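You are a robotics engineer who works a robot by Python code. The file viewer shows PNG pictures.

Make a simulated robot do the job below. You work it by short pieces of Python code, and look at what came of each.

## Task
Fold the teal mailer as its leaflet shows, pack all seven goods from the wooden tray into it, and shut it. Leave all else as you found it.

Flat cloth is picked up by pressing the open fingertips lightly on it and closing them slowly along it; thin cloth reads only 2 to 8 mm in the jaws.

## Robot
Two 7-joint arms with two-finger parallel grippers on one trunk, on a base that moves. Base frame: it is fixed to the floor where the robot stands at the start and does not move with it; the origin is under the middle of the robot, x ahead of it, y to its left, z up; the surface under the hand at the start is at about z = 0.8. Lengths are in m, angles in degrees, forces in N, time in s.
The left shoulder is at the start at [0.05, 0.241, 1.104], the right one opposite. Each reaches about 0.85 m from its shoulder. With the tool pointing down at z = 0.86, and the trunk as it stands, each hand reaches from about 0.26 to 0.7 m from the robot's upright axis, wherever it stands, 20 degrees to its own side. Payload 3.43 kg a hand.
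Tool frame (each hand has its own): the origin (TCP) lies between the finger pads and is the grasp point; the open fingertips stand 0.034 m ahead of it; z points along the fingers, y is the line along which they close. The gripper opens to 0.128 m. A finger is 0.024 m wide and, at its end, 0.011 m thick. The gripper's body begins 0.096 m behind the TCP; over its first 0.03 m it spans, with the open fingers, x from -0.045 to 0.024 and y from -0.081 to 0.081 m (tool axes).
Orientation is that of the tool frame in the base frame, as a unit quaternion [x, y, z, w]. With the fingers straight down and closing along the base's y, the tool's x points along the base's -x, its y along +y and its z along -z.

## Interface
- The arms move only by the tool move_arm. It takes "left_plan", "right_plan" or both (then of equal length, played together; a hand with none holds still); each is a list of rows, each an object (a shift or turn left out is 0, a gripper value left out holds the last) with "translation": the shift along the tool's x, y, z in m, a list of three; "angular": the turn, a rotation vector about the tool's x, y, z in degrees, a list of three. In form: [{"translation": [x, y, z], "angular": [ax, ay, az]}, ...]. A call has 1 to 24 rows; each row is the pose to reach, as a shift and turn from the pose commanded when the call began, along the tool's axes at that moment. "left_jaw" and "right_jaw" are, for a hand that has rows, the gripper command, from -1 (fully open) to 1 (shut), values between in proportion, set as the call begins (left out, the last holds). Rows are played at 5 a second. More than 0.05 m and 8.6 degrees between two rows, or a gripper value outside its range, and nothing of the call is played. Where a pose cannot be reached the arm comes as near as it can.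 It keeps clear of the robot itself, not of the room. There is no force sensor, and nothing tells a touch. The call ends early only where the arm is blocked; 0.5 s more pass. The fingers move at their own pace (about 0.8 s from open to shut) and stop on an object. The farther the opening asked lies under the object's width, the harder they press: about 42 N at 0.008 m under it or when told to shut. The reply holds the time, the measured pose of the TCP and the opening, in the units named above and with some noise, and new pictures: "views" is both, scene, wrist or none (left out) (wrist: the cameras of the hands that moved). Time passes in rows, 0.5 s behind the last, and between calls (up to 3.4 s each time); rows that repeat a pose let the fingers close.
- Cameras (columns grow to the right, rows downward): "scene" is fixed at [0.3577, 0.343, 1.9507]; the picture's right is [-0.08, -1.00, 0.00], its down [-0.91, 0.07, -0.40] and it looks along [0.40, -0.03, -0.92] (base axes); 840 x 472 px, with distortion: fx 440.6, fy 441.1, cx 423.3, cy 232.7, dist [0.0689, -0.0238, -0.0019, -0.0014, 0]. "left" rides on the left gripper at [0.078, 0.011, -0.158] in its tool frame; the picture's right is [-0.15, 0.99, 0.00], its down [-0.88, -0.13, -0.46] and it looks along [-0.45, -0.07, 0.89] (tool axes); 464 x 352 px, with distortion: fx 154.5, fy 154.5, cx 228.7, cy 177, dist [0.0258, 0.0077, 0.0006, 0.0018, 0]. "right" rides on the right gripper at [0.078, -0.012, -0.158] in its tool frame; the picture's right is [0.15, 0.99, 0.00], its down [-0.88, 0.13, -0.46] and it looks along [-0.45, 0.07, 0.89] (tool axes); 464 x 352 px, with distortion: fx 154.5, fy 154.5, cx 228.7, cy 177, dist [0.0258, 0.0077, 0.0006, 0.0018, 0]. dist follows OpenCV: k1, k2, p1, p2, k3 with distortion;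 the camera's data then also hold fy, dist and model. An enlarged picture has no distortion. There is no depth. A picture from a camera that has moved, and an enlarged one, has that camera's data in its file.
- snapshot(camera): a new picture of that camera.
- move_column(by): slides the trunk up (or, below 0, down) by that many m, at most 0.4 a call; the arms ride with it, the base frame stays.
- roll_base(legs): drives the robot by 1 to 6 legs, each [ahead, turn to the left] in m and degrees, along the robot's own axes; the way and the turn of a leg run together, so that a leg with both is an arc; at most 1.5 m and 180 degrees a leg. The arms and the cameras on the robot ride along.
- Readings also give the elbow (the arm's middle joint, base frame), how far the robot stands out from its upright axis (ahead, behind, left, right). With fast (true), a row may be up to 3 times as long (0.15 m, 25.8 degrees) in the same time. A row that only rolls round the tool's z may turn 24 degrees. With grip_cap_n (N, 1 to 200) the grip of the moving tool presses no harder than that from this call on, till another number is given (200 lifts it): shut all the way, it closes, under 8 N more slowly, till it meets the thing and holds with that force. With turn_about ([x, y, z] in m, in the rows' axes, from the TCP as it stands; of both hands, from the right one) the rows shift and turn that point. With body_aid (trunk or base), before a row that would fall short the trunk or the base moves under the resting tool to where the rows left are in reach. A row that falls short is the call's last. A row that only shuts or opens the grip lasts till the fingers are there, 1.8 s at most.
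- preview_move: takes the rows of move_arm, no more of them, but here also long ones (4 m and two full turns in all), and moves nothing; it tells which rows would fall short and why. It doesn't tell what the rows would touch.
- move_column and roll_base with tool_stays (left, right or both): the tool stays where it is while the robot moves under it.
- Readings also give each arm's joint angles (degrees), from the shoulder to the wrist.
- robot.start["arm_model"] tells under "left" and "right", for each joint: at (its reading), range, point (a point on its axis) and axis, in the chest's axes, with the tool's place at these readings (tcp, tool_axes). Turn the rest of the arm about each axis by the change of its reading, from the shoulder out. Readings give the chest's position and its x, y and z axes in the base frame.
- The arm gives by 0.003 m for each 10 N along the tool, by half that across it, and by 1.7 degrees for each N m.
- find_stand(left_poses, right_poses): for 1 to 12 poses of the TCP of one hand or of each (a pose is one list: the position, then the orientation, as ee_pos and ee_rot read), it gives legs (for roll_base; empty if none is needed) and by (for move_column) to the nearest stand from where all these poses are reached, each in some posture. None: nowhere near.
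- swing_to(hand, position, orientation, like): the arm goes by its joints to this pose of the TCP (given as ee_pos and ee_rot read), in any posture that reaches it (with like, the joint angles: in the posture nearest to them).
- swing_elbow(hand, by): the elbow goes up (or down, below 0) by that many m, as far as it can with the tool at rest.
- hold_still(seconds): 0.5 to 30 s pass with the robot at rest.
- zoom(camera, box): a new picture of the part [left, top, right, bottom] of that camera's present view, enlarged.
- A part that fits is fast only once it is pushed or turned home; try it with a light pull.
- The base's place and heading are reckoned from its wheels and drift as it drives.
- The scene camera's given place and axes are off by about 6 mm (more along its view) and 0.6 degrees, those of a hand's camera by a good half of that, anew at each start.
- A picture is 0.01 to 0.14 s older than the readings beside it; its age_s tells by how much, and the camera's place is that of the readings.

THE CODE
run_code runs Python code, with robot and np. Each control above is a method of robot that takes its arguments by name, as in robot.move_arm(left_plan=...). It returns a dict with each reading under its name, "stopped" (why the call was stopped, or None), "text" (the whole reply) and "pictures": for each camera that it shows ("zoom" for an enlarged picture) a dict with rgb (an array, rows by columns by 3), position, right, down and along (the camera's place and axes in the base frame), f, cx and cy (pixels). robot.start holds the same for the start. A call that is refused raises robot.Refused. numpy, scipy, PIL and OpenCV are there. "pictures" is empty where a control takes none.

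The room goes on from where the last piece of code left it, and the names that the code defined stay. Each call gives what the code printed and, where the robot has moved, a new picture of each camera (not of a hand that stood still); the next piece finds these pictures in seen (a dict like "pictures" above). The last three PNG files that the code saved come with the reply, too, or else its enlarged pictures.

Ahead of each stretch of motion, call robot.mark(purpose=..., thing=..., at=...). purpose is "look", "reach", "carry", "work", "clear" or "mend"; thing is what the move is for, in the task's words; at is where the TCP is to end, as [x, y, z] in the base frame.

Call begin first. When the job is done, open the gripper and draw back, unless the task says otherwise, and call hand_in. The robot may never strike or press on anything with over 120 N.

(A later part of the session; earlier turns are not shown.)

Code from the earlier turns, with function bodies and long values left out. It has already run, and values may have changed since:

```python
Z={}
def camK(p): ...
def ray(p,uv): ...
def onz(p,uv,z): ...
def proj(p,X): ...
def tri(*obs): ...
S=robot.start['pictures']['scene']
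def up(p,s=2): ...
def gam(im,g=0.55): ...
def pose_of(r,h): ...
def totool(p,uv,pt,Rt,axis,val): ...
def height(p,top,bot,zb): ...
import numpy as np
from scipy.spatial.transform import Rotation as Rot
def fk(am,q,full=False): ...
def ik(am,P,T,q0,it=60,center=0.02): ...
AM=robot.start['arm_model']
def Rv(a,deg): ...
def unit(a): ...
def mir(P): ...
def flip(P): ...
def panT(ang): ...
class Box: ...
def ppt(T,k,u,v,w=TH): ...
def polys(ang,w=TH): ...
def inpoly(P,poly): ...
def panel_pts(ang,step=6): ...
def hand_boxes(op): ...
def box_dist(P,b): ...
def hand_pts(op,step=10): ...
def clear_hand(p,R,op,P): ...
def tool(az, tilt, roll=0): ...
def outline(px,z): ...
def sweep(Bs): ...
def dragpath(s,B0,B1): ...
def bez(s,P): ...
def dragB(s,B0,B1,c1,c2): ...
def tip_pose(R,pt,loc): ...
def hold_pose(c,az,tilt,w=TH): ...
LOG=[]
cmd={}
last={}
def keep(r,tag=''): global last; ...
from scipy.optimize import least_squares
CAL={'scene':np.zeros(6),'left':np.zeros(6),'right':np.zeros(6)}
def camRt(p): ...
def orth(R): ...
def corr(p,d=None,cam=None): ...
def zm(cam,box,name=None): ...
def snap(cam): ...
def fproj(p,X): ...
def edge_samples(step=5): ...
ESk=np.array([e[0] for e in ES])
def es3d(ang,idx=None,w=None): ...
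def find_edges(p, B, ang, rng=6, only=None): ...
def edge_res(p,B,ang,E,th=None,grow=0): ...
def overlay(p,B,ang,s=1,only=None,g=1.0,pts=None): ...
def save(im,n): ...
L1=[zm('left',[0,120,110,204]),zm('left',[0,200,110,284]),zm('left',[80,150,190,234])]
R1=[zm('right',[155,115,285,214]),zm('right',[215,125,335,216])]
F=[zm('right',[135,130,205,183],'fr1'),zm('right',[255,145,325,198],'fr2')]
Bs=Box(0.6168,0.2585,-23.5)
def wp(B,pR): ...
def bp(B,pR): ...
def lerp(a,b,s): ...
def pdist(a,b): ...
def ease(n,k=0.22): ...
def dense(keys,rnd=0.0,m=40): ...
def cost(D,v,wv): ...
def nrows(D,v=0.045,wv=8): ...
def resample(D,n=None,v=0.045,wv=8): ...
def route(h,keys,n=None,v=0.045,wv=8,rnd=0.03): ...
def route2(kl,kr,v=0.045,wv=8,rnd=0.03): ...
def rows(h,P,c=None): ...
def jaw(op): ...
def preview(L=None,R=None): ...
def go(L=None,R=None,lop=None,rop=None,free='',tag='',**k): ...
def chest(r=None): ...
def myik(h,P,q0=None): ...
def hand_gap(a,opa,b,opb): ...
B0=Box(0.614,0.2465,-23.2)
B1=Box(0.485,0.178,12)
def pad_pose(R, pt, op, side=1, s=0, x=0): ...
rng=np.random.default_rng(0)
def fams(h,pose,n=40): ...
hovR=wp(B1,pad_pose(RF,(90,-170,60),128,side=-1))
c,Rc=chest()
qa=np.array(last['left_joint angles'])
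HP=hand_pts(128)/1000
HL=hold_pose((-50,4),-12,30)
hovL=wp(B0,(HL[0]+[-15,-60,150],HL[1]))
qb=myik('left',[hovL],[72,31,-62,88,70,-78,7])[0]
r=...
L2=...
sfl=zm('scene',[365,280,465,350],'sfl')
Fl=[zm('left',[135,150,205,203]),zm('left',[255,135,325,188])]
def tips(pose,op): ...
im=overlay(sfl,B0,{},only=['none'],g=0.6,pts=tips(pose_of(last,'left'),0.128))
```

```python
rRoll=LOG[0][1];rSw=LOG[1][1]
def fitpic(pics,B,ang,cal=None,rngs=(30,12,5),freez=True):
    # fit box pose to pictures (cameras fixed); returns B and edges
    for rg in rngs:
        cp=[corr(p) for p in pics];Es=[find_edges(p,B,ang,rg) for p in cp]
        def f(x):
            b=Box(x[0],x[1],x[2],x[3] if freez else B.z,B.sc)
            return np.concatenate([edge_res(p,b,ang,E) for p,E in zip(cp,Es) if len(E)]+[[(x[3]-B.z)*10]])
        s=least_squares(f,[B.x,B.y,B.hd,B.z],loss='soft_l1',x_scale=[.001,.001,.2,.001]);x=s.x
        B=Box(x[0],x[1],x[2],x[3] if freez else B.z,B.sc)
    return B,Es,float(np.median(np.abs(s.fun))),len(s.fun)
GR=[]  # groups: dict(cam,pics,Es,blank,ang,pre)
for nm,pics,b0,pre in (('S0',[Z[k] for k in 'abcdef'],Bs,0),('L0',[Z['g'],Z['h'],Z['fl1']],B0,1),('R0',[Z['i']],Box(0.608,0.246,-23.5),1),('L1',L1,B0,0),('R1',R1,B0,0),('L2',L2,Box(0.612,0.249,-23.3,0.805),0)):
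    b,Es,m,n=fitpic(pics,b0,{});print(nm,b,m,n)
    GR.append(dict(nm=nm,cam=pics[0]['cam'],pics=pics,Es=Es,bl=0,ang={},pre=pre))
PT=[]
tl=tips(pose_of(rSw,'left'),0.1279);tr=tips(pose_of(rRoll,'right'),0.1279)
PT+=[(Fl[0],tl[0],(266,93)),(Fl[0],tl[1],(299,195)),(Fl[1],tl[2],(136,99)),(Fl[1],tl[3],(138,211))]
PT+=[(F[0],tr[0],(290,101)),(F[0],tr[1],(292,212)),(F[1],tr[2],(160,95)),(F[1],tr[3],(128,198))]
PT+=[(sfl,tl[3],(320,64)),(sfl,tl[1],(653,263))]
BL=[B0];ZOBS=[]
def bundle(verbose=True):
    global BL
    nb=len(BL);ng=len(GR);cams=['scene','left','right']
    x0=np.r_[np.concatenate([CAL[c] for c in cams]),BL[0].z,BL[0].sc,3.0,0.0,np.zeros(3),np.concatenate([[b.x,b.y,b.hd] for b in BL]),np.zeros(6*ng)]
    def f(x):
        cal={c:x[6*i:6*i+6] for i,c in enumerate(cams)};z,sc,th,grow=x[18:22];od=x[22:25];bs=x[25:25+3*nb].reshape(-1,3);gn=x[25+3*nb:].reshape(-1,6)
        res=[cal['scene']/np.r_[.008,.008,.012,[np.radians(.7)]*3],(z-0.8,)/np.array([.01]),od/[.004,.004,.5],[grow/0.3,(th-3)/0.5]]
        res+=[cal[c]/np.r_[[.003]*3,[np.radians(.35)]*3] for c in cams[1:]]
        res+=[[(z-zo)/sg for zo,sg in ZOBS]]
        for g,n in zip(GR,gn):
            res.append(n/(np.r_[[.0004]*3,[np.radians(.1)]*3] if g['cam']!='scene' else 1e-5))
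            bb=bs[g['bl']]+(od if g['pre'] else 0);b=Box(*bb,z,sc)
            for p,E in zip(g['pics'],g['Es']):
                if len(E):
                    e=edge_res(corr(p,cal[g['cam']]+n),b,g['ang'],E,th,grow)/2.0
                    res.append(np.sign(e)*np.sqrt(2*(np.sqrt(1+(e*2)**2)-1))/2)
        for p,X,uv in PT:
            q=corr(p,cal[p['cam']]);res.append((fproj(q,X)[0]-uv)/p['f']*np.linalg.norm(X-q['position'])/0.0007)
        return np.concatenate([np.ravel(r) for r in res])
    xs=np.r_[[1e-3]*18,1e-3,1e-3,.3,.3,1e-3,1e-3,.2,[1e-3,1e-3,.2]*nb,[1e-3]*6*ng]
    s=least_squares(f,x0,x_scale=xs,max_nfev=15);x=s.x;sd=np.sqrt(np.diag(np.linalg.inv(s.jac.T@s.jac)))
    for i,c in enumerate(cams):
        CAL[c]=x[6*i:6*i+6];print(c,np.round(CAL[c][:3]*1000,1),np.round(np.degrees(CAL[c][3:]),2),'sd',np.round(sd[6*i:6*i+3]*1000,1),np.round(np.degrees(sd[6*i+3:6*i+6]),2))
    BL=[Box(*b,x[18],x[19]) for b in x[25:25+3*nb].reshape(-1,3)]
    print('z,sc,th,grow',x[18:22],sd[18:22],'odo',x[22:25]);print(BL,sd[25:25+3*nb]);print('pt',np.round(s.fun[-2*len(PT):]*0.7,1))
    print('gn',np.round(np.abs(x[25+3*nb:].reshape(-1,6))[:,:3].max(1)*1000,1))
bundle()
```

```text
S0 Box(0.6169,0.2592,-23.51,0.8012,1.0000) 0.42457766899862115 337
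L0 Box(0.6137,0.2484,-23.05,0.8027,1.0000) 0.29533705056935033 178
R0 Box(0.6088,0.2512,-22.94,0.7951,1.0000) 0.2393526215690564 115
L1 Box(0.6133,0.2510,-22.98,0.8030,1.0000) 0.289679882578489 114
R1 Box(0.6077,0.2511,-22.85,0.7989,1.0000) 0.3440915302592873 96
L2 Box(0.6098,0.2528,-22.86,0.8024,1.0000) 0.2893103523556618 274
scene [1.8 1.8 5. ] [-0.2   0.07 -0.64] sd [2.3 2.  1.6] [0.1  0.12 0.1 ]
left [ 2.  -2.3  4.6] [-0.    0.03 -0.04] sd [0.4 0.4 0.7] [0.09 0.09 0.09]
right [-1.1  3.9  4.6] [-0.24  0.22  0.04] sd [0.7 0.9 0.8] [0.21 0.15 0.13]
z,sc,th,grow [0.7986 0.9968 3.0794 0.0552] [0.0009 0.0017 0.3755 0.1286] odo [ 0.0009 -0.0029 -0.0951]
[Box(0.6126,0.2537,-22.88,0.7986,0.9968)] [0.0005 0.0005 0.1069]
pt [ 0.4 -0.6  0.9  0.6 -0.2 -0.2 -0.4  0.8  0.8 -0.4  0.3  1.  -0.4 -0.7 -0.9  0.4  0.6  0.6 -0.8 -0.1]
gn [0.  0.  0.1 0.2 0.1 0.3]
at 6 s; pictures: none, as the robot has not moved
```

```python
B0=BL[0];BX=B0;ZT=B0.z
S=dict(S);S['cam']='scene';Sc=corr(S)
def outline(px,z): return np.array([onz(Sc,u,z)[:2] for u in px])
OB={'red':outline([(363,326),(351,314),(310,325),(286,338),(279,362),(281,385),(318,398),(328,392),(333,358),(341,343)],0.805),
'tray':outline([(630,377),(587,255),(664,242),(714,364)],0.805),
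'green':outline([(341,250),(341,198),(255,212),(270,270),(290,277),(318,264)],0.805),
'yellow':outline([(533,170),(548,205),(560,222),(582,220),(593,165)],0.805)}
TE=np.array([onz(Sc,u,ZT) for u in [(254,458),(560,400)]]);print(TE, np.degrees(np.arctan2(TE[1,0]-TE[0,0],TE[0,1]-TE[1,1])))
print(onz(corr(L1[0]),(300,10),ZT),onz(corr(L1[0]),(460,30),ZT))
print(tri((corr(L2[3]),(200,408-354)),(corr(Z['f']),(166,130))),tri((corr(L2[3]),(311,429-354)),(corr(Z['f']),(100,59))))
B1=Box(0.488,0.182,11,ZT,B0.sc)
print('table edge in B1',B1.b(TE))
best=[]
for k in range(60):
    c1=np.array([rng.uniform(-0.02,0.03),rng.uniform(-0.12,-0.06),rng.uniform(-6,12)]);c2=np.array([rng.uniform(0.02,0.08),rng.uniform(-0.05,0),rng.uniform(-10,0)])
    sw=sweep([dragB(s,B0,B1,c1,c2) for s in np.linspace(0.05,1,12)])
    best.append((min(min(sw['red'])+40,min(sw['tray']),min(sw['yellow'])),sum(np.minimum(sw['red'],25)),c1,c2,sw))
best.sort(key=lambda b:-(b[0]*10+b[1]))
for b in best[:3]: print(b)
```

```text
[[0.3203 0.7231 0.7986]
 [0.3908 0.0014 0.7986]] 5.574523519035923
[0.3629 0.2714 0.7986] [0.3574 0.3442 0.7986]
(array([0.5986, 0.4744, 0.8013]), [0.00012940764147262518, 0.00012940764147286357]) (array([0.6275, 0.5007, 0.8173]), [0.0003682484361671264, 0.0003682484361672861])
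table edge in B1 [[-565.0002  -61.5557   -0.    ]
 [ 159.2518 -130.3426   -0.    ]]
(47, np.int64(236), array([ 0.0062, -0.1125,  2.2627]), array([ 0.0668, -0.0147, -6.3092]), {'red': [10, 13, 14, 9, 15, 26, 32, 28, 25, 38, 60, 78], 'tray': [120, 96, 77, 62, 53, 48, 47, 49, 55, 61, 65, 70], 'green': [71, 91, 108, 122, 138, 156, 178, 189, 170, 157, 151, 153], 'yellow': [69, 53, 48, 47, 48, 55, 69, 86, 106, 126, 147, 165]})
(46, np.int64(237), array([ 0.0197, -0.1109,  0.1191]), array([ 0.0208, -0.0034, -6.7896]), {'red': [12, 16, 16, 8, 12, 25, 27, 23, 26, 47, 66, 78], 'tray': [120, 97, 79, 66, 58, 54, 54, 56, 61, 67, 69, 70], 'green': [70, 89, 107, 121, 138, 160, 185, 187, 170, 158, 153, 153], 'yellow': [67, 51, 46, 49, 55, 64, 78, 96, 116, 135, 152, 165]})
(46, np.int64(230), array([-0.0008, -0.1136,  3.843 ]), array([ 0.0422, -0.0197, -9.8333]), {'red': [9, 10, 10, 7, 19, 32, 35, 31, 29, 43, 62, 78], 'tray': [120, 95, 76, 61, 52, 47, 46, 48, 53, 60, 65, 70], 'green': [72, 94, 112, 128, 145, 165, 187, 197, 179, 165, 156, 153], 'yellow': [69, 55, 49, 51, 53, 59, 70, 85, 104, 125, 145, 165]})
at 6 s; pictures: none, as the robot has not moved
```

```python
c1,c2=np.array([0.012,-0.112,1.5]),np.array([0.04,-0.01,-6.5])
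RF=Rv((1,0,0),15)@tool(90,12,180)
hovR=wp(B1,pad_pose(RF,(90,-166,45),128,side=-1))
Lp,Rp=route2([wp(B0,(HL[0]+[0,-5,25],HL[1])),wp(B0,(HL[0]+[0,0,6],HL[1]))],[hovR])
Lp+=[wp(B0,(HL[0]+[0,0,w],HL[1])) for w in (1.5,-2.0)];Rp+=[Rp[-1]]*2
print(len(Lp));preview(Lp,Rp)
```

```text
17
every row is in reach
at 6 s; pictures: scene
```

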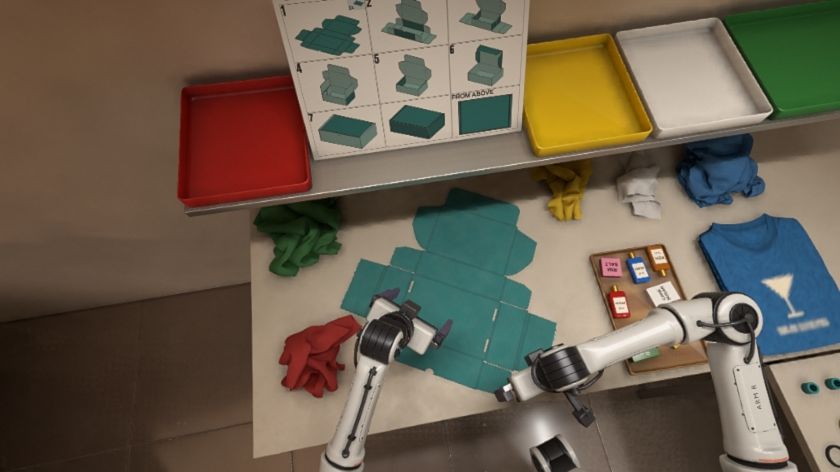

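```python
robot.mark(purpose='reach',thing='teal mailer',at=Lp[-1][0].tolist())
go(Lp,Rp,lop=70,free='r',tag='touch')
print(HL[0])
def lowpt(h,r=None,B=None):
    r=r or last;B=B or BX;p,R=pose_of(r,h);op=r[h+'_grip_width']
    return B.b(np.array([p+R@np.array([x,y*op/2,0.034]) for y in(-1,1) for x in(0.012,-0.012)]))
print(lowpt('left'))
```

```text
L * box [-50.7  -1.6  40.8] err [0.7 0.9 4.3] [ 0.51 -0.13 -0.01] op 69.1 q [ 70  25 -66  70  76 -68 -16]
R * box [ 258.7 -128.8   93. ] err [ 0.4 -2.  -0.6] [-0.08  0.02 -0.06] op 127.9 q [ 102   33  -99  138 -103   76   25]
["left joints allow a turn about the tool's z of: [150.0, -190.0]", "right joints allow a turn about the tool's z of: [150.0, -200.0]"]
[-51.3738  -2.4633  38.4449]
[[-15.3486  -2.0001   5.2813]
 [-11.0376  18.2872  17.5109]
 [-83.155   12.4206   5.2618]
 [-78.844   32.7079  17.4913]]
at 10 s; pictures: scene, right, left
```

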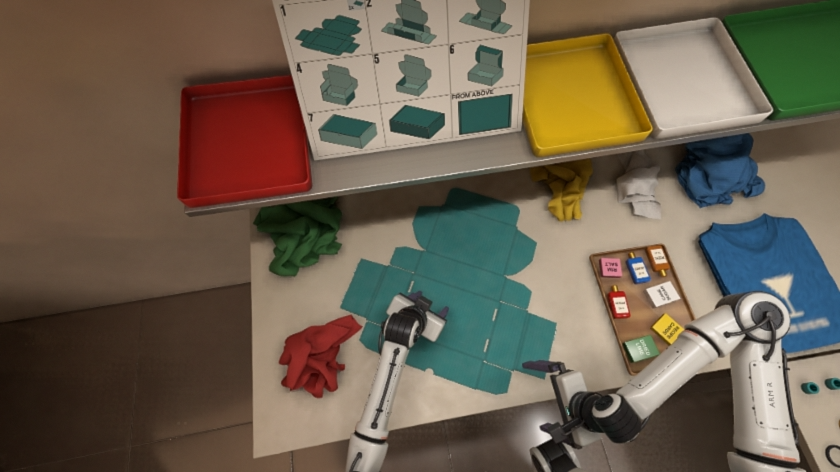

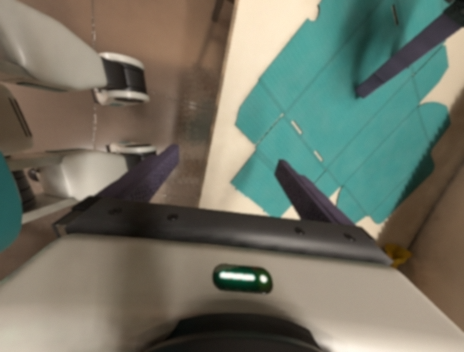

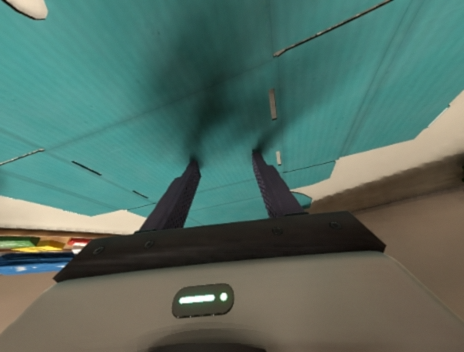

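```python
R2=[zm('right',b) for b in ([220,80,340,171],[220,150,320,226],[255,0,375,91],[345,125,464,225],[385,20,464,130])]
L3=[zm('left',b) for b in ([0,130,130,229],[320,90,464,200],[0,0,100,76])]
for nm,pics in (('R2',R2),('L3',L3)):
    b,Es,m,n=fitpic(pics,B0,{},rngs=(14,6));print(nm,b,m,n)
    GR.append(dict(nm=nm,cam=pics[0]['cam'],pics=pics,Es=Es,bl=0,ang={},pre=0))
ZOBS.append((ZT+0.0023,0.0007))
bundle()
save(np.hstack([overlay(corr(p),BL[0],{},pts=tips(pose_of(last,'left'),last['left_grip_width'])) for p in R2[:3]]),'o1')
p=zm('right',[340,60,400,110]);p2=zm('left',[180,140,280,190])
save(np.hstack([overlay(corr(q),BL[0],{},g=0.6,only=['x'],pts=tips(pose_of(last,'left'),last['left_grip_width'])) for q in (p,p2)]),'o2')
```

```text
R2 Box(0.6113,0.2532,-22.73,0.7971,0.9968) 0.36679879266670623 127
L3 Box(0.6118,0.2530,-23.05,0.7978,0.9968) 0.19667121118191688 72
scene [0.7 0.6 4.4] [-0.27  0.14 -0.63] sd [2.2 1.9 1.5] [0.1  0.11 0.08]
left [ 2.  -2.   3.8] [ 0.    0.04 -0.04] sd [0.4 0.4 0.5] [0.08 0.08 0.07]
right [-0.9  3.7  3.5] [-0.28  0.21  0.09] sd [0.5 0.5 0.7] [0.11 0.1  0.1 ]
z,sc,th,grow [0.7994 0.997  2.7576 0.0655] [0.0005 0.0014 0.3269 0.1214] odo [ 0.0013 -0.0026 -0.0994]
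[Box(0.6120,0.2534,-22.89,0.7994,0.9970)] [0.0004 0.0004 0.0803]
pt [ 0.7 -0.8  1.1  0.3 -0.5 -0.4 -0.7  0.6  0.9 -0.1  0.5  1.2 -1.  -0.7 -1.4  0.4  0.6  0.5 -0.9 -0.4]
gn [0.  0.1 0.  0.2 0.2 0.3 0.3 0.3]
at 10 s; pictures: o1.png, o2.png
```

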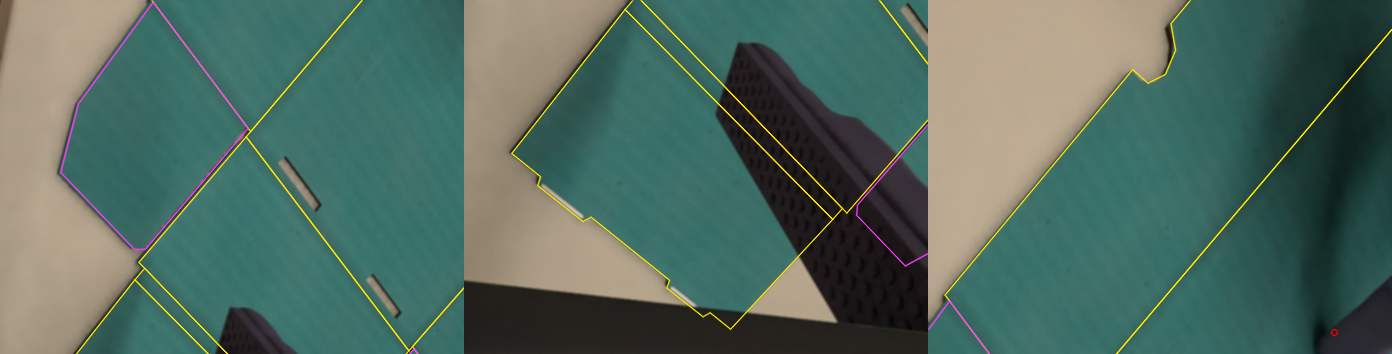

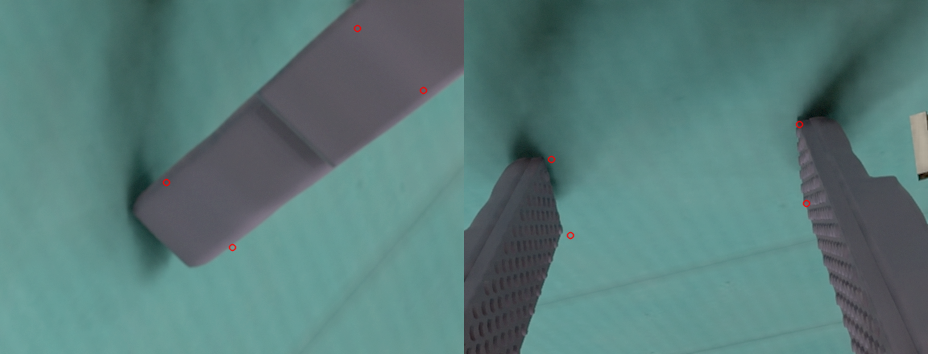

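```python
B0=BL[0];B0.z=0.8;ZT=0.8
B1=Box(0.488,0.182,11,ZT,B0.sc)
rel=bp(B0,cmd['left']);rel=(rel[0]+[0,0,1.0],rel[1])
D=[wp(dragB(s,B0,B1,c1,c2),rel) for s in np.linspace(0,1,100)]
Lp=resample(D,v=0.022,wv=4.5);print(len(Lp))
print(min(hand_gap(a,70,cmd['right'],128) for a in Lp))
t=robot.preview_move(left_plan=rows('left',Lp))['text'];print(t)
if 'every row' in t:
    robot.mark(purpose='carry',thing='teal mailer',at=Lp[-1][0].tolist())
    BX=B1;go(Lp,tag='drag');print(lowpt('left'))
```

```text
12
(45.8, 'wrist')
every row is in reach
L * box [-48.4   0.2  39.4] err [3.6 2.2 3.3] [ 0.48 -0.11  0.15] op 69.2 q [ 61  34 -72 121  44 -87  58]
R   box [  96.1 -114.1   91.3] err [-0.7 -0.8 -0.8] [-0.04  0.04 -0.04] op 127.9 q [ 102   33  -98  138 -103   76   25]
["left joints allow a turn about the tool's z of: [280.0, -170.0]"]
[[-12.9979  -0.1238   3.9311]
 [ -8.7459  20.1799  16.1456]
 [-80.9335  14.1108   3.9187]
 [-76.6815  34.4145  16.1332]]
at 12 s; pictures: scene, left
```

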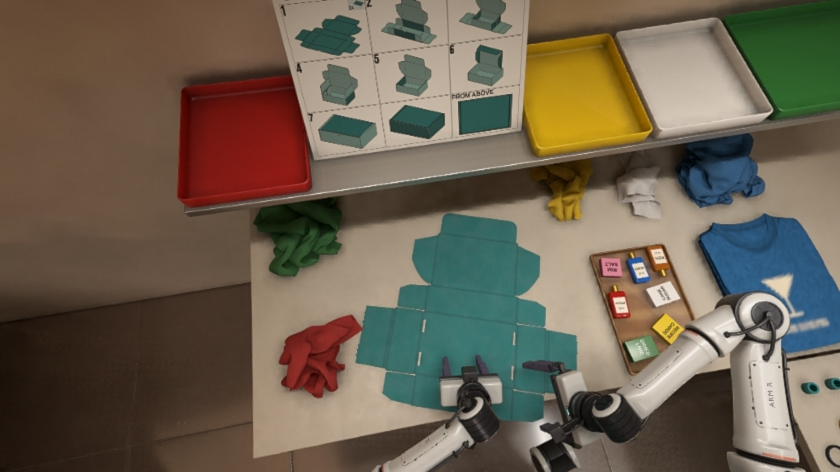

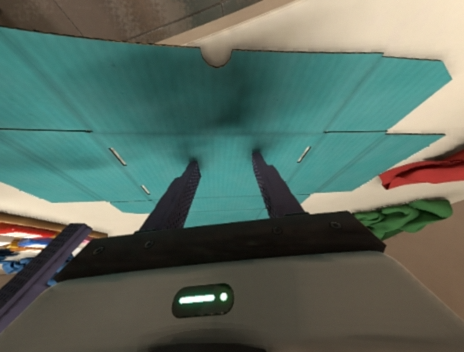

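```python
s0=corr(snap('scene'))
a=onz(s0,(366,306),ZT);b=onz(s0,(577,336),ZT);c_=onz(s0,(356,364),ZT)
hd=np.degrees(np.arctan2(b[0]-a[0],a[1]-b[1]));Bt=Box(0,0,hd,ZT,B0.sc);o=a-Bt.w([-274.2,73.3,0]);Bt=Box(o[0],o[1],hd,ZT,B0.sc);print(Bt)
def scene_tiles(B,ang,w=150):
    P=B.w(np.vstack(list(polys(ang).values())));q=fproj(Sc,P);lo=q.min(0)-8;hi=q.max(0)+8;h=w*472/840;out=[]
    for x in np.linspace(lo[0],max(lo[0],hi[0]-w),int(np.ceil((hi[0]-lo[0])/w))):
        for y in np.linspace(lo[1],max(lo[1],min(hi[1],471)-h),int(np.ceil((hi[1]-lo[1])/h))): out.append(zm('scene',[x,y,x+w,y+h]))
    return out
S3=scene_tiles(Bt,{})
B2,Es,m,n=fitpic(S3,Bt,{},freez=False);print(B2,m,n)
GR.append(dict(nm='S3',cam='scene',pics=S3,Es=Es,bl=1,ang={},pre=0));BL.append(B2)
L4=[zm('left',b) for b in ([0,10,200,162],[270,30,464,177],[0,120,130,219])]
R3=[zm('right',b) for b in ([220,60,340,151],[220,140,340,231],[220,0,340,91],[345,90,464,225])]
for nm,pics in (('L4',L4),('R3',R3)):
    b,Es,m,n=fitpic(pics,B2,{},rngs=(14,6),freez=False);print(nm,b,m,n)
    GR.append(dict(nm=nm,cam=pics[0]['cam'],pics=pics,Es=Es,bl=1,ang={},pre=0))
print(B2.b(TE),lowpt('left',B=B2))
save(overlay(corr(zm('scene',[330,200,620,430])),B2,{}),'o1')
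save(np.hstack([overlay(corr(p),B2,{}) for p in R3[:3]]),'o2')
```

```text
Box(0.5231,0.2130,-11.98,0.8000,0.9970)
Box(0.5242,0.2118,-12.00,0.8000,0.9970) 0.3439649172546297 333
L4 Box(0.5237,0.2113,-11.95,0.8000,0.9970) 1.0305748649536204 95
R3 Box(0.5237,0.2146,-12.84,0.8000,0.9970) 1.5999636646244135 106
[[-459.1686 -306.6002   -1.4417]
 [ 234.2801  -87.0265   -1.4417]] [[ 24.8824 -34.4561   3.9311]
 [ 20.8648 -14.1047  16.1456]
 [-43.2156 -47.8921   3.9187]
 [-47.2332 -27.5407  16.1332]]
at 12 s; pictures: o1.png, o2.png
```

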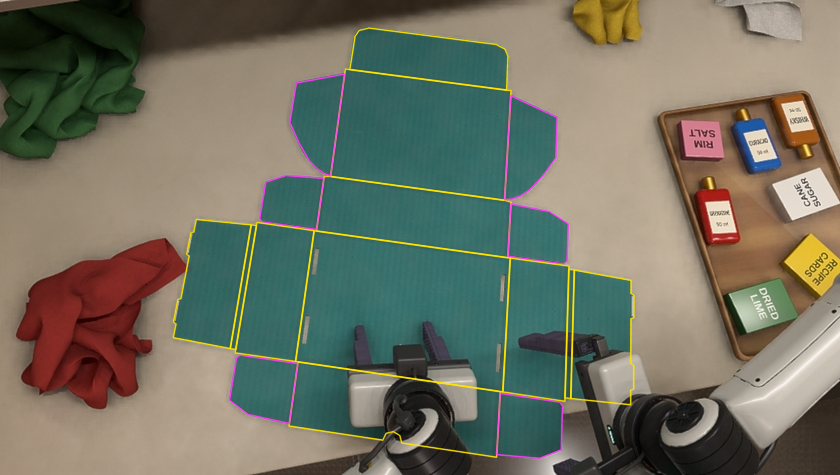

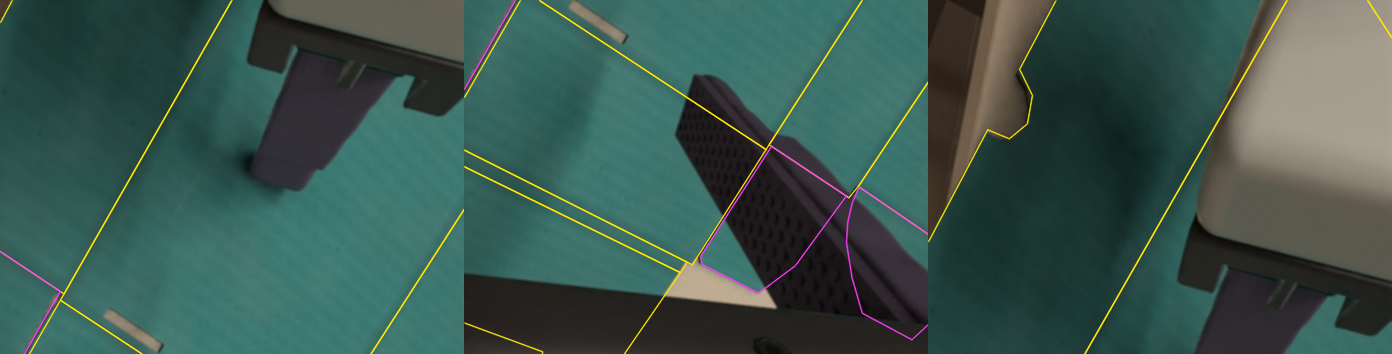

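```python
BX=B2
HL=hold_pose((-45,4),-8,30,w=4.0)
cur=bp(B2,cmd['left'])
k=[wp(B2,(cur[0]+[-3,-3,12],cur[1])),wp(B2,(HL[0]+[0,0,10],HL[1])),wp(B2,(HL[0]+[0,0,-5.5],HL[1]))]
Lp=route('left',k,v=0.02,wv=5,rnd=0.008);print(len(Lp))
c1,c2=np.array([0.0,-0.035,1]),np.array([0.015,0,-8])
print(sweep([dragB(s,B2,B1,c1,c2) for s in np.linspace(0,1,8)]))
rel=(HL[0]+[0,0,-5.5],HL[1])
Lq=resample([wp(dragB(s,B2,B1,c1,c2),rel) for s in np.linspace(0,1,60)],v=0.012,wv=3.5);print(len(Lq))
print(min(hand_gap(a,118,cmd['right'],128) for a in Lp+Lq))
def ok(L=None,R=None):
    kw={}
    for h,P in (('left',L),('right',R)):
        if P:
            if len(P)>24: P=[P[int(i)] for i in np.linspace(0,len(P)-1,24)]
            kw[h+'_plan']=rows(h,P)
    t=robot.preview_move(**kw)['text']
    if not t.startswith('every row is in reach') or len(t)>25: print(t)
    return t.startswith('every row')
if ok(Lp+Lq):
    robot.mark(purpose='mend',thing='teal mailer',at=Lp[-1][0].tolist())
    go(Lp,lop=118,tag='rehold');print(lowpt('left'))
    robot.mark(purpose='carry',thing='teal mailer',at=Lq[-1][0].tolist())
    BX=B1;go(Lq,tag='drag2');print(lowpt('left'))
```

```text
7
{'red': [0, 8, 14, 17, 21, 40, 60, 78], 'tray': [95, 82, 74, 69, 68, 69, 71, 70], 'green': [171, 182, 196, 195, 180, 165, 156, 153], 'yellow': [114, 107, 110, 111, 119, 132, 148, 165]}
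9
(32.6, 'wrist')
L * box [-47.8  -3.1  38.6] err [-1.9 -0.6  4.7] [ 0.5  -0.09 -0.07] op 118.1 q [ 65  37 -70 106  59 -72  26]
R   box [169.9 -97.3  91.7] err [-0.3 -1.5 -0.4] [0.02 0.11 0.12] op 127.9 q [ 102   33  -98  138 -103   76   25]
["left joints allow a turn about the tool's z of: [210.0, -200.0]"]
[[  11.8197   -4.5908    3.1464]
 [  14.7261   15.9458   15.3658]
 [-105.4677   12.0343    3.1018]
 [-102.5613   32.571    15.3213]]
L * box [-45.5   0.7  38.6] err [0.5 3.2 4.6] [ 0.83 -0.19 -0.17] op 118.2 q [ 62  32 -73 120  42 -89  63]
R   box [  96.2 -114.2   91.4] err [-0.6 -0.9 -0.7] [-0.11  0.13 -0.02] op 127.9 q [ 102   33  -98  138 -103   76   25]
["left joints allow a turn about the tool's z of: [280.0, -160.0]"]
[[  14.1937   -0.6666    3.2378]
 [  17.1149   19.7929   15.5824]
 [-103.164    16.1752    3.0956]
 [-100.2429   36.6347   15.4402]]
at 16 s; pictures: scene, left
```

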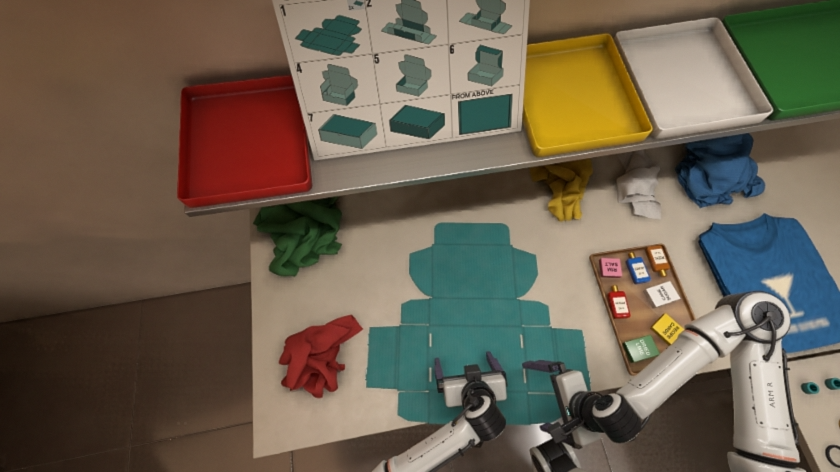

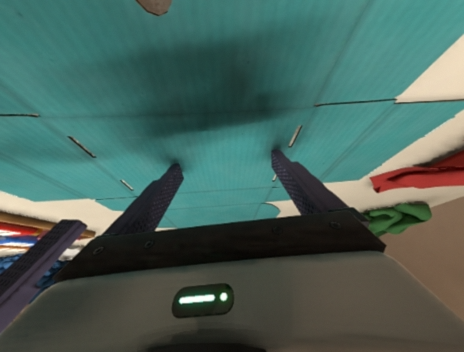

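```python
def guess(uvL,uvR,PL=(-274.2,73.3,0),PR=(274.2,73.3,0)):
    a=onz(Sc,uvL,ZT+PL[2]/1000);b=onz(Sc,uvR,ZT+PR[2]/1000)
    hd=np.degrees(np.arctan2(b[0]-a[0],a[1]-b[1]));Bt=Box(0,0,hd,ZT,B0.sc);o=a-Bt.w(PL);return Box(o[0],o[1],hd,ZT,B0.sc)
Bt=guess((369,327),(583,330))
S4=scene_tiles(Bt,{})
B3,Es,m,n=fitpic(S4,Bt,{},freez=False);print(B3,m,n)
GR=GR[:-2];GR.append(dict(nm='S4',cam='scene',pics=S4,Es=Es,bl=2,ang={},pre=0));BL.append(B3)
L5=[zm('left',b) for b in ([330,30,464,132],[330,100,464,202],[0,140,130,239])]
R4=[zm('right',b) for b in ([160,60,280,151],[160,140,280,231],[160,0,280,91],[345,90,464,225])]
for nm,pics in (('L5',L5),('R4',R4)):
    b,Es,m,n=fitpic(pics,B3,{},rngs=(14,6),freez=False);print(nm,b,m,n)
BX=B3
print(B3.b(TE),lowpt('left'))
save(overlay(corr(zm('scene',[330,205,620,435])),B3,{}),'o1')
save(np.hstack([overlay(corr(p),B3,{}) for p in R4[:3]]),'o2')
save(overlay(corr(snap('right')),B3,{},2),'o3')
```

```text
Box(0.5008,0.1905,-4.52,0.8000,0.9970) 0.3407930942861767 299
L5 Box(0.4974,0.1879,-4.69,0.8000,0.9970) 1.2138750105922533 95
R4 Box(0.4972,0.1903,-4.53,0.8000,0.9970) 0.920484533858399 89
[[-518.3366 -222.6027   -1.4417]
 [ 197.7843  -95.1096   -1.4417]] [[ 23.3507  -8.9914   3.2378]
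 [ 20.6908  11.5038  15.5824]
 [-94.2342 -24.1662   3.0956]
 [-96.8941  -3.671   15.4402]]
at 16 s; pictures: o1.png, o2.png, o3.png
```

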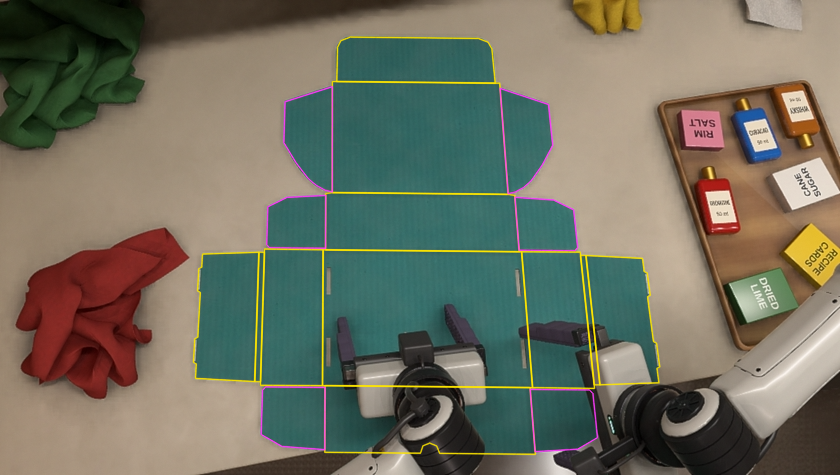

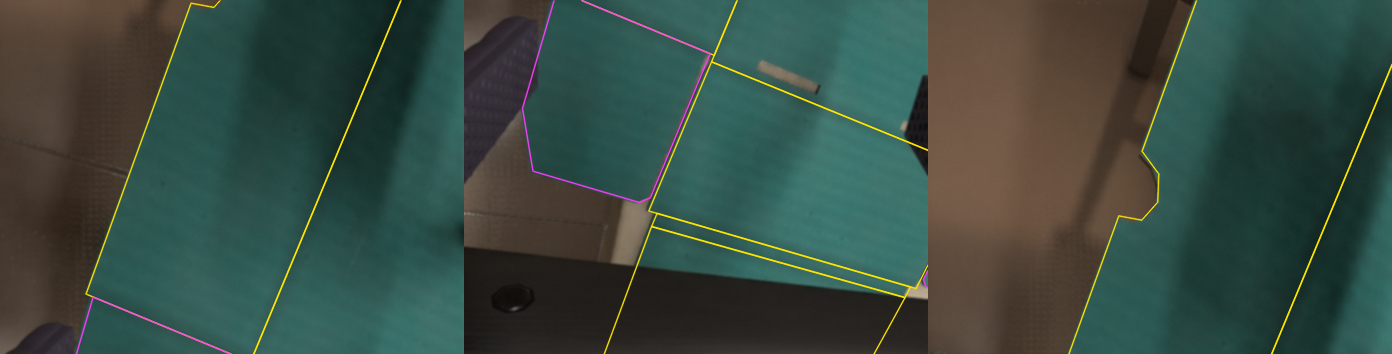

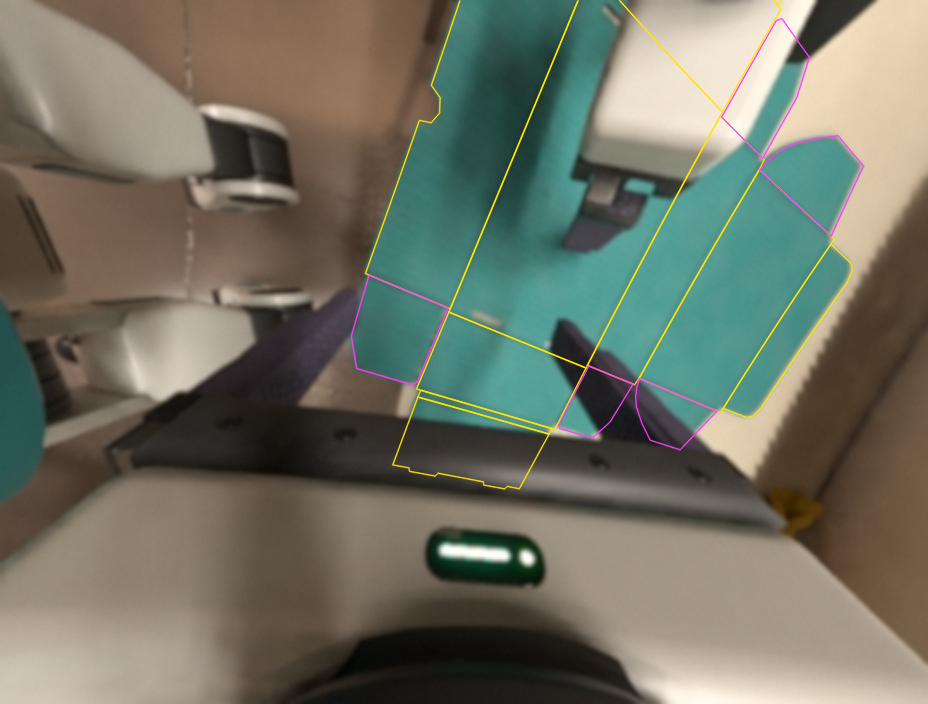

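```python
def fitall(pics,B,ang,keys=(),pose=True,rngs=(10,5),only=None,prior=30):
    ang=dict(ang)
    for rg in rngs:
        cp=[corr(p) for p in pics];Es=[find_edges(p,B,ang,rg,only) for p in cp];a0=np.array([ang.get(k,0) for k in keys],float);x0=np.array([B.x,B.y,B.hd])
        def un(x):
            a=dict(ang);a.update(zip(keys,x[3:]));return Box(*x[:3],B.z,B.sc),a
        def f(x):
            b,a=un(x);return np.concatenate([edge_res(p,b,a,E) for p,E in zip(cp,Es) if len(E)]+[(x[3:]-a0)/prior,(x[:3]-x0)/np.array([.01,.01,3])*(1 if pose else 1e4)])
        s=least_squares(f,np.r_[x0,a0],loss='soft_l1',x_scale=[.001,.001,.2]+[1]*len(keys));B,ang=un(s.x)
    cnt={}
    for E in Es:
        for k in ESk[E[:,0].astype(int)]: cnt[str(k)]=cnt.get(str(k),0)+1
    print(B,{k:round(float(v),1) for k,v in ang.items()},'res %.2f'%np.median(np.abs(s.fun)),cnt)
    return B,ang
for pics in (S4,L5,R4,S4+L5+R4): fitall(pics,B3,{},keys=['front'])
p=corr(R4[0]);print([np.round(B3.b(onz(p,u,0.803)),1) for u in [(191,3),(128,177),(88,293)]])
save(np.hstack([overlay(corr(p),B3,{}) for p in L5]),'o1')
save(gam(np.hstack([R4[0]['rgb'],R4[1]['rgb']])),'o2')
```

```text
Box(0.5008,0.1905,-4.52,0.8000,0.9970) {'front': 2.0} res 0.33 {'lid': 3, 'tuck': 82, 'dustL': 22, 'earBL': 22, 'inL': 49, 'front': 9, 'earFL': 21, 'outL': 1, 'dustR': 22, 'earBR': 22, 'outR': 1, 'inR': 36, 'earFR': 8}
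Box(0.4974,0.1870,-4.68,0.8000,0.9970) {'front': 1.7} res 0.42 {'earFL': 8, 'inL': 56, 'earBR': 11, 'outR': 3, 'inR': 15}
Box(0.4958,0.1945,-5.28,0.8000,0.9970) {'front': 21.9} res 0.52 {'front': 3, 'earFR': 6, 'outR': 6, 'lid': 5, 'tuck': 52, 'dustR': 6, 'dustL': 10}
Box(0.5006,0.1904,-4.52,0.8000,0.9970) {'front': -2.1} res 0.66 {'lid': 9, 'tuck': 134, 'dustL': 32, 'earBL': 22, 'inL': 82, 'front': 11, 'earFL': 29, 'dustR': 29, 'earBR': 33, 'outR': 5, 'inR': 59, 'earFR': 16, 'stripR': 1}
[array([  11.6, -152.2,    3. ]), array([  74.9, -152.2,    3. ]), array([ 120.4, -151.6,    3. ])]
at 16 s; pictures: o1.png, o2.png
```

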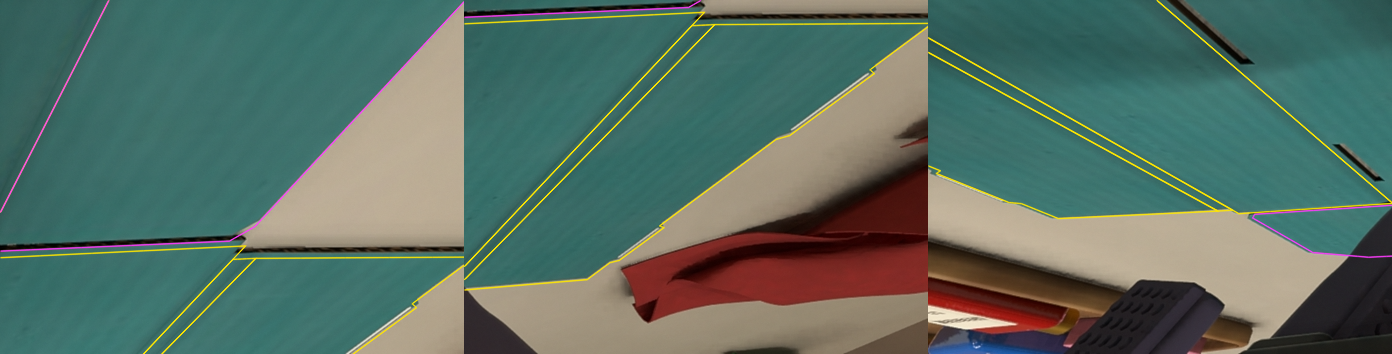

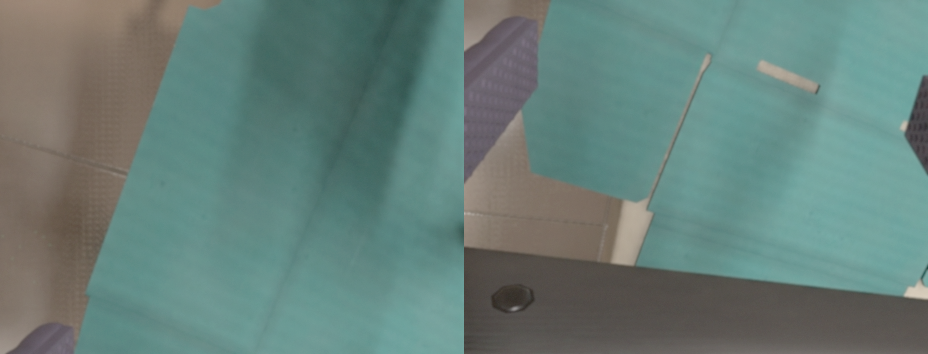

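```python
def roll_hold(h,dt,press=4.0,B=None):
    B=B or BX;p,R=bp(B,pose_of(last,h));Rc_=bp(B,cmd[h])[1];loc=np.array([12,0,34.]);c=p+R@loc-[0,0,press]
    R2=Rc_@Rv((0,1,0),dt);return (c-R2@loc,R2)
def tiltof(R): return np.degrees(np.arccos(-R[2,2]))
hl=roll_hold('left',18);print(tiltof(hl[1]),tiltof(roll_hold('left',-18)[1]))
if tiltof(hl[1])>20: hl=roll_hold('left',-18)
RF=Rv((1,0,0),15)@tool(90,22,180)
UF=103
def frontpose(th,r,s=12):
    t=np.radians(th);return pad_pose(RF,(UF,-80-r*np.cos(t),1.5+r*np.sin(t)),128,side=-1,s=s)
def fronttip(th,r=55):
    t=np.radians(th);return pad_pose(RF,(UF,-80-r*np.cos(t)-1.5*np.sin(t),1.5+r*np.sin(t)-1.5*np.cos(t)),128,side=-1,s=0)
pre=frontpose(0,78)
Lp,Rp=route2([wp(B3,hl)]*1,[wp(B3,(pre[0]+[0,-8,30],pre[1])),wp(B3,pre)],v=0.03,wv=6,rnd=0.015)
# roll exactly about the contact line
p0,R0=bp(B3,cmd['left']);loc=np.array([12,0,34.]);Lp=[]
for s in ease(len(Rp)):
    R=lerp((p0,R0),hl,s)[1];c=(1-s)*(p0+R0@loc)+s*(hl[0]+hl[1]@loc);Lp.append(wp(B3,(c-R@loc,R)))
fold=[frontpose(*a) for a in [(0,73.5),(1,70.3),(5,69.8),(11,69.2),(19,68.5),(29,67.8),(41,67.3),(54,67),(68,67)]]+[fronttip(t) for t in(82,94,104,110)]
for f in fold: print(np.round(f[0]),end=' ')
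print();print(len(Rp),[hand_gap(a,118,b,128) for a,b in zip(Lp,Rp)][::2],[hand_gap(Lp[-1],118,wp(B3,b),128)[0] for b in fold])
pp=panel_pts(dict(front=115));print(clear_hand(hl[0]+[0,0,4],hl[1],118,pp['front']))
pp=panel_pts({});print([clear_hand(*bp(B3,b),128,np.vstack(list(pp.values()))) for b in Rp])
if ok(Lp+[Lp[-1]]*len(fold),Rp+[wp(B3,f) for f in fold]):
    robot.mark(purpose='reach',thing='front wall of the teal mailer',at=Rp[-1][0].tolist())
    go(Lp,Rp,free='r',tag='prefront');print(lowpt('left'),lowpt('right'))
```

```text
11.999999999999988 48.0
[111. -97.  38.] [111. -94.  39.] [111. -93.  44.] [111. -91.  51.] [111. -88.  60.] [111. -83.  71.] [111. -74.  82.] [111. -63.  92.] [111. -49. 100.] [116. -35. 103.] [116. -24. 103.] [116. -14. 102.] [116.  -9. 101.] 
5 [(32.7, 'wrist'), (34.6, 'wrist'), (43.8, 'wrist')] [42.0, 40.8, 40.2, 39.4, 38.5, 38.5, 38.2, 37.8, 37.9, 42.2, 42.2, 43.0, 43.7]
(9.4, 'f+1')
[(33.4, 'f-0'), (26.8, 'f-0'), (19.1, 'f-0'), (5.6, 'f-0'), (5.5, 'f-0')]
L * box [-34.8 -11.2  38.3] err [1.2 0.7 3.3] [-0.06  0.05 -0.23] op 118.0 q [ 67  23 -69 101  61 -98  53]
R * box [ 113.4 -103.3   37.1] err [ 2.2 -1.9 -0.7] [-0.12 -0.19  0.01] op 127.9 q [  92   30 -106  140 -127   74   48]
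["left joints allow a turn about the tool's z of: [230.0, -130.0]", "right joints allow a turn about the tool's z of: [170.0, -290.0]"]
[[ 24.4166  -8.396    2.4023]
 [ 21.432   14.9657   7.3857]
 [-92.9855 -23.4197   2.5174]
 [-95.9701  -0.0579   7.5008]] [[  89.6096 -158.3758   -5.6415]
 [ 111.9577 -156.0569  -14.2844]
 [  89.4869  -34.3897   27.308 ]
 [ 111.835   -32.0707   18.6651]]
at 18 s; pictures: scene, right, left
```

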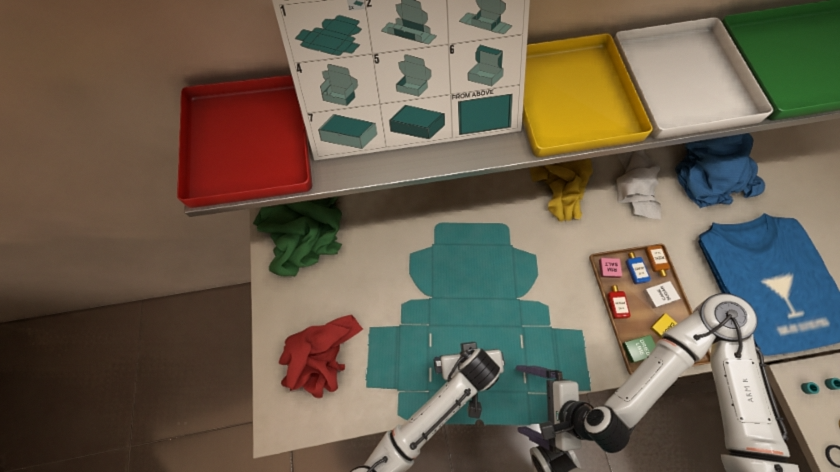

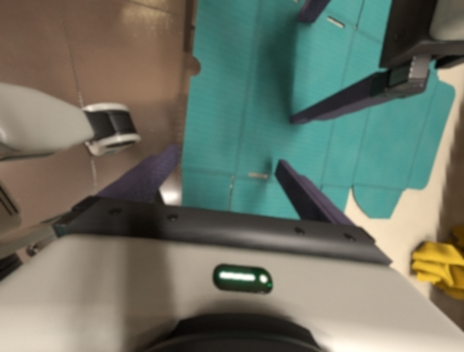

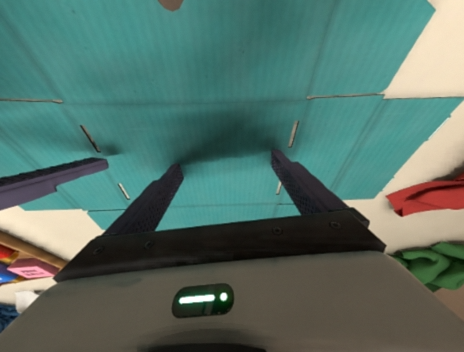

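```python
cmd['right']=lerp(cmd['right'],pose_of(last,'right'),0.8)
Rp=[wp(B3,f) for f in fold]
robot.mark(purpose='work',thing='front wall of the teal mailer',at=Rp[-1][0].tolist())
go(R=Rp,tag='front')
save(overlay(corr(snap('left')),B3,dict(front=110),2),'o1')
save(overlay(corr(snap('right')),B3,dict(front=110),2),'o2')
```

```text
L   box [-35.7  -9.4  38.5] err [0.4 2.6 3.5] [ 0.4   0.07 -0.  ] op 118.2 q [ 67  23 -69 102  61 -97  54]
R * box [115.8  -8.  102.1] err [0.1 1.  1.4] [-0.1  -0.05  0.19] op 127.9 q [ 100   42  -99  129 -108   68   23]
["right joints allow a turn about the tool's z of: [150.0, -200.0]"]
at 21 s; pictures: scene, right, o1.png, o2.png
```

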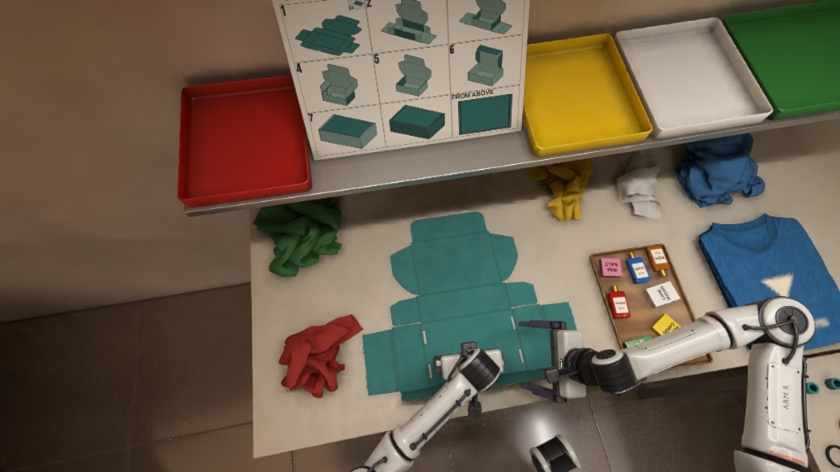

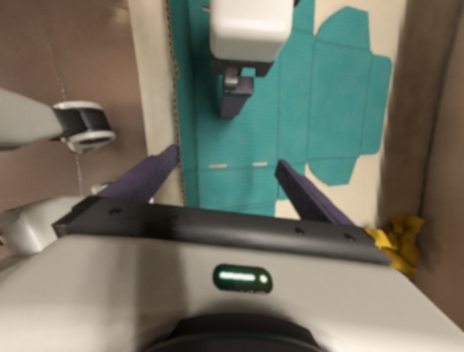

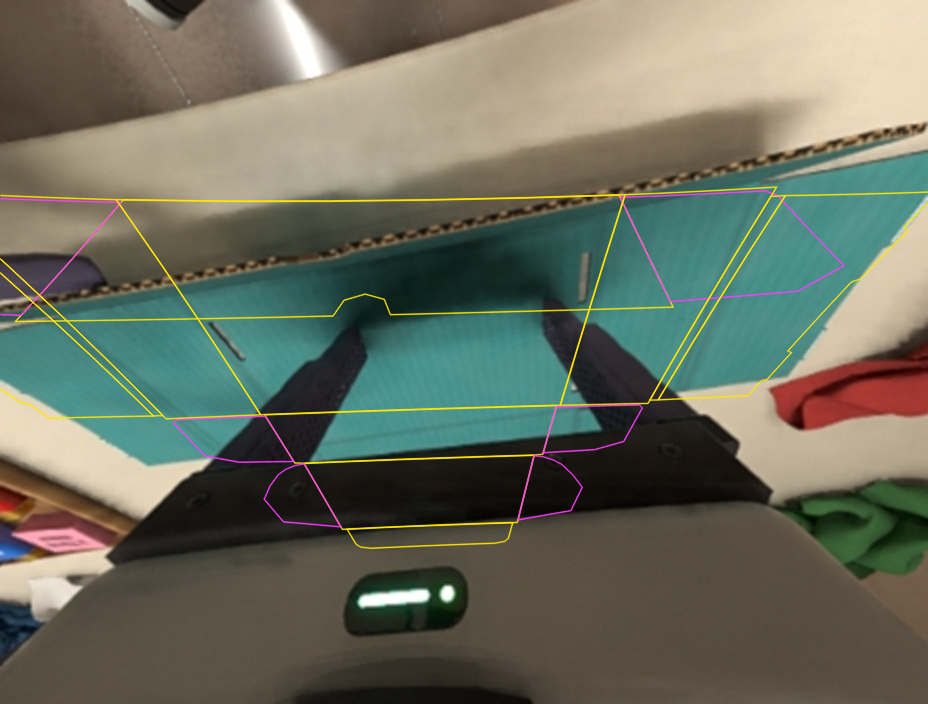

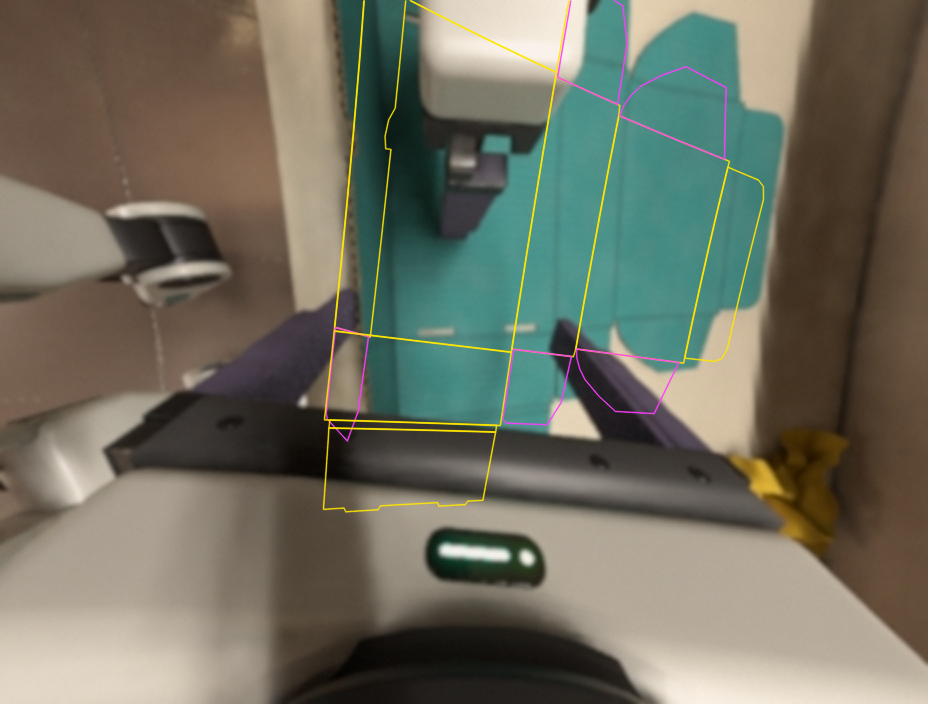

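```python
Bt=guess((363,334),(569,302))
S5=scene_tiles(Bt,{})
flat=['lid','tuck','dustL','dustR','earBL','earBR','inL','inR','outL','outR']
B4,_=fitall(S5,Bt,dict(front=75),rngs=(30,10,5),only=flat);BX=B4
pl=corr(snap('left'))
def angle_from(p,uv,B,hinge,axis,r,u0):
    # panel angle so that its edge at radius r meets the pixel ray; hinge in box mm
    o,v=ray(p,uv);o=B.b(o);v=B.R.T@v;axis=unit(axis);best=[]
    ths=np.arange(-10,200,0.25);d=[]
    n=unit(np.cross(v,axis))
    for t in ths: d.append((np.array(hinge)+Rv(axis,t)@np.array(u0)*r-o)@n)
    d=np.array(d);return [float(ths[i]) for i in np.where(d[:-1]*d[1:]<=0)[0]]
for uv in [(100,137),(250,107),(350,87)]: print(angle_from(pl,uv,B4,(0,-80,1.5),(-1,0,0),72.3,(0,-1,0)))
print(lowpt('left'),lowpt('right'))
save(overlay(corr(zm('scene',[335,195,615,425])),B4,dict(front=72)),'o1')
save(overlay(pl,B4,dict(front=72),2),'o2')
```

```text
Box(0.5285,0.1976,5.28,0.8000,0.9970) {'front': 75.0} res 0.37 {'lid': 5, 'tuck': 79, 'dustR': 29, 'dustL': 23, 'earBL': 22, 'inL': 41, 'earBR': 36, 'outR': 1, 'inR': 20}
[67.0]
[66.5]
[67.0]
[[ 26.801  -38.2924   2.6035]
 [ 27.7381 -14.7997   7.7738]
 [-91.6653 -33.5759   2.6447]
 [-90.7282 -10.0832   7.8151]] [[  84.5552 -106.1523   59.3931]
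 [ 106.9566 -107.5937   50.6972]
 [ 105.2291   16.0857   92.3886]
 [ 127.6304   14.6443   83.6927]]
at 21 s; pictures: o1.png, o2.png
```

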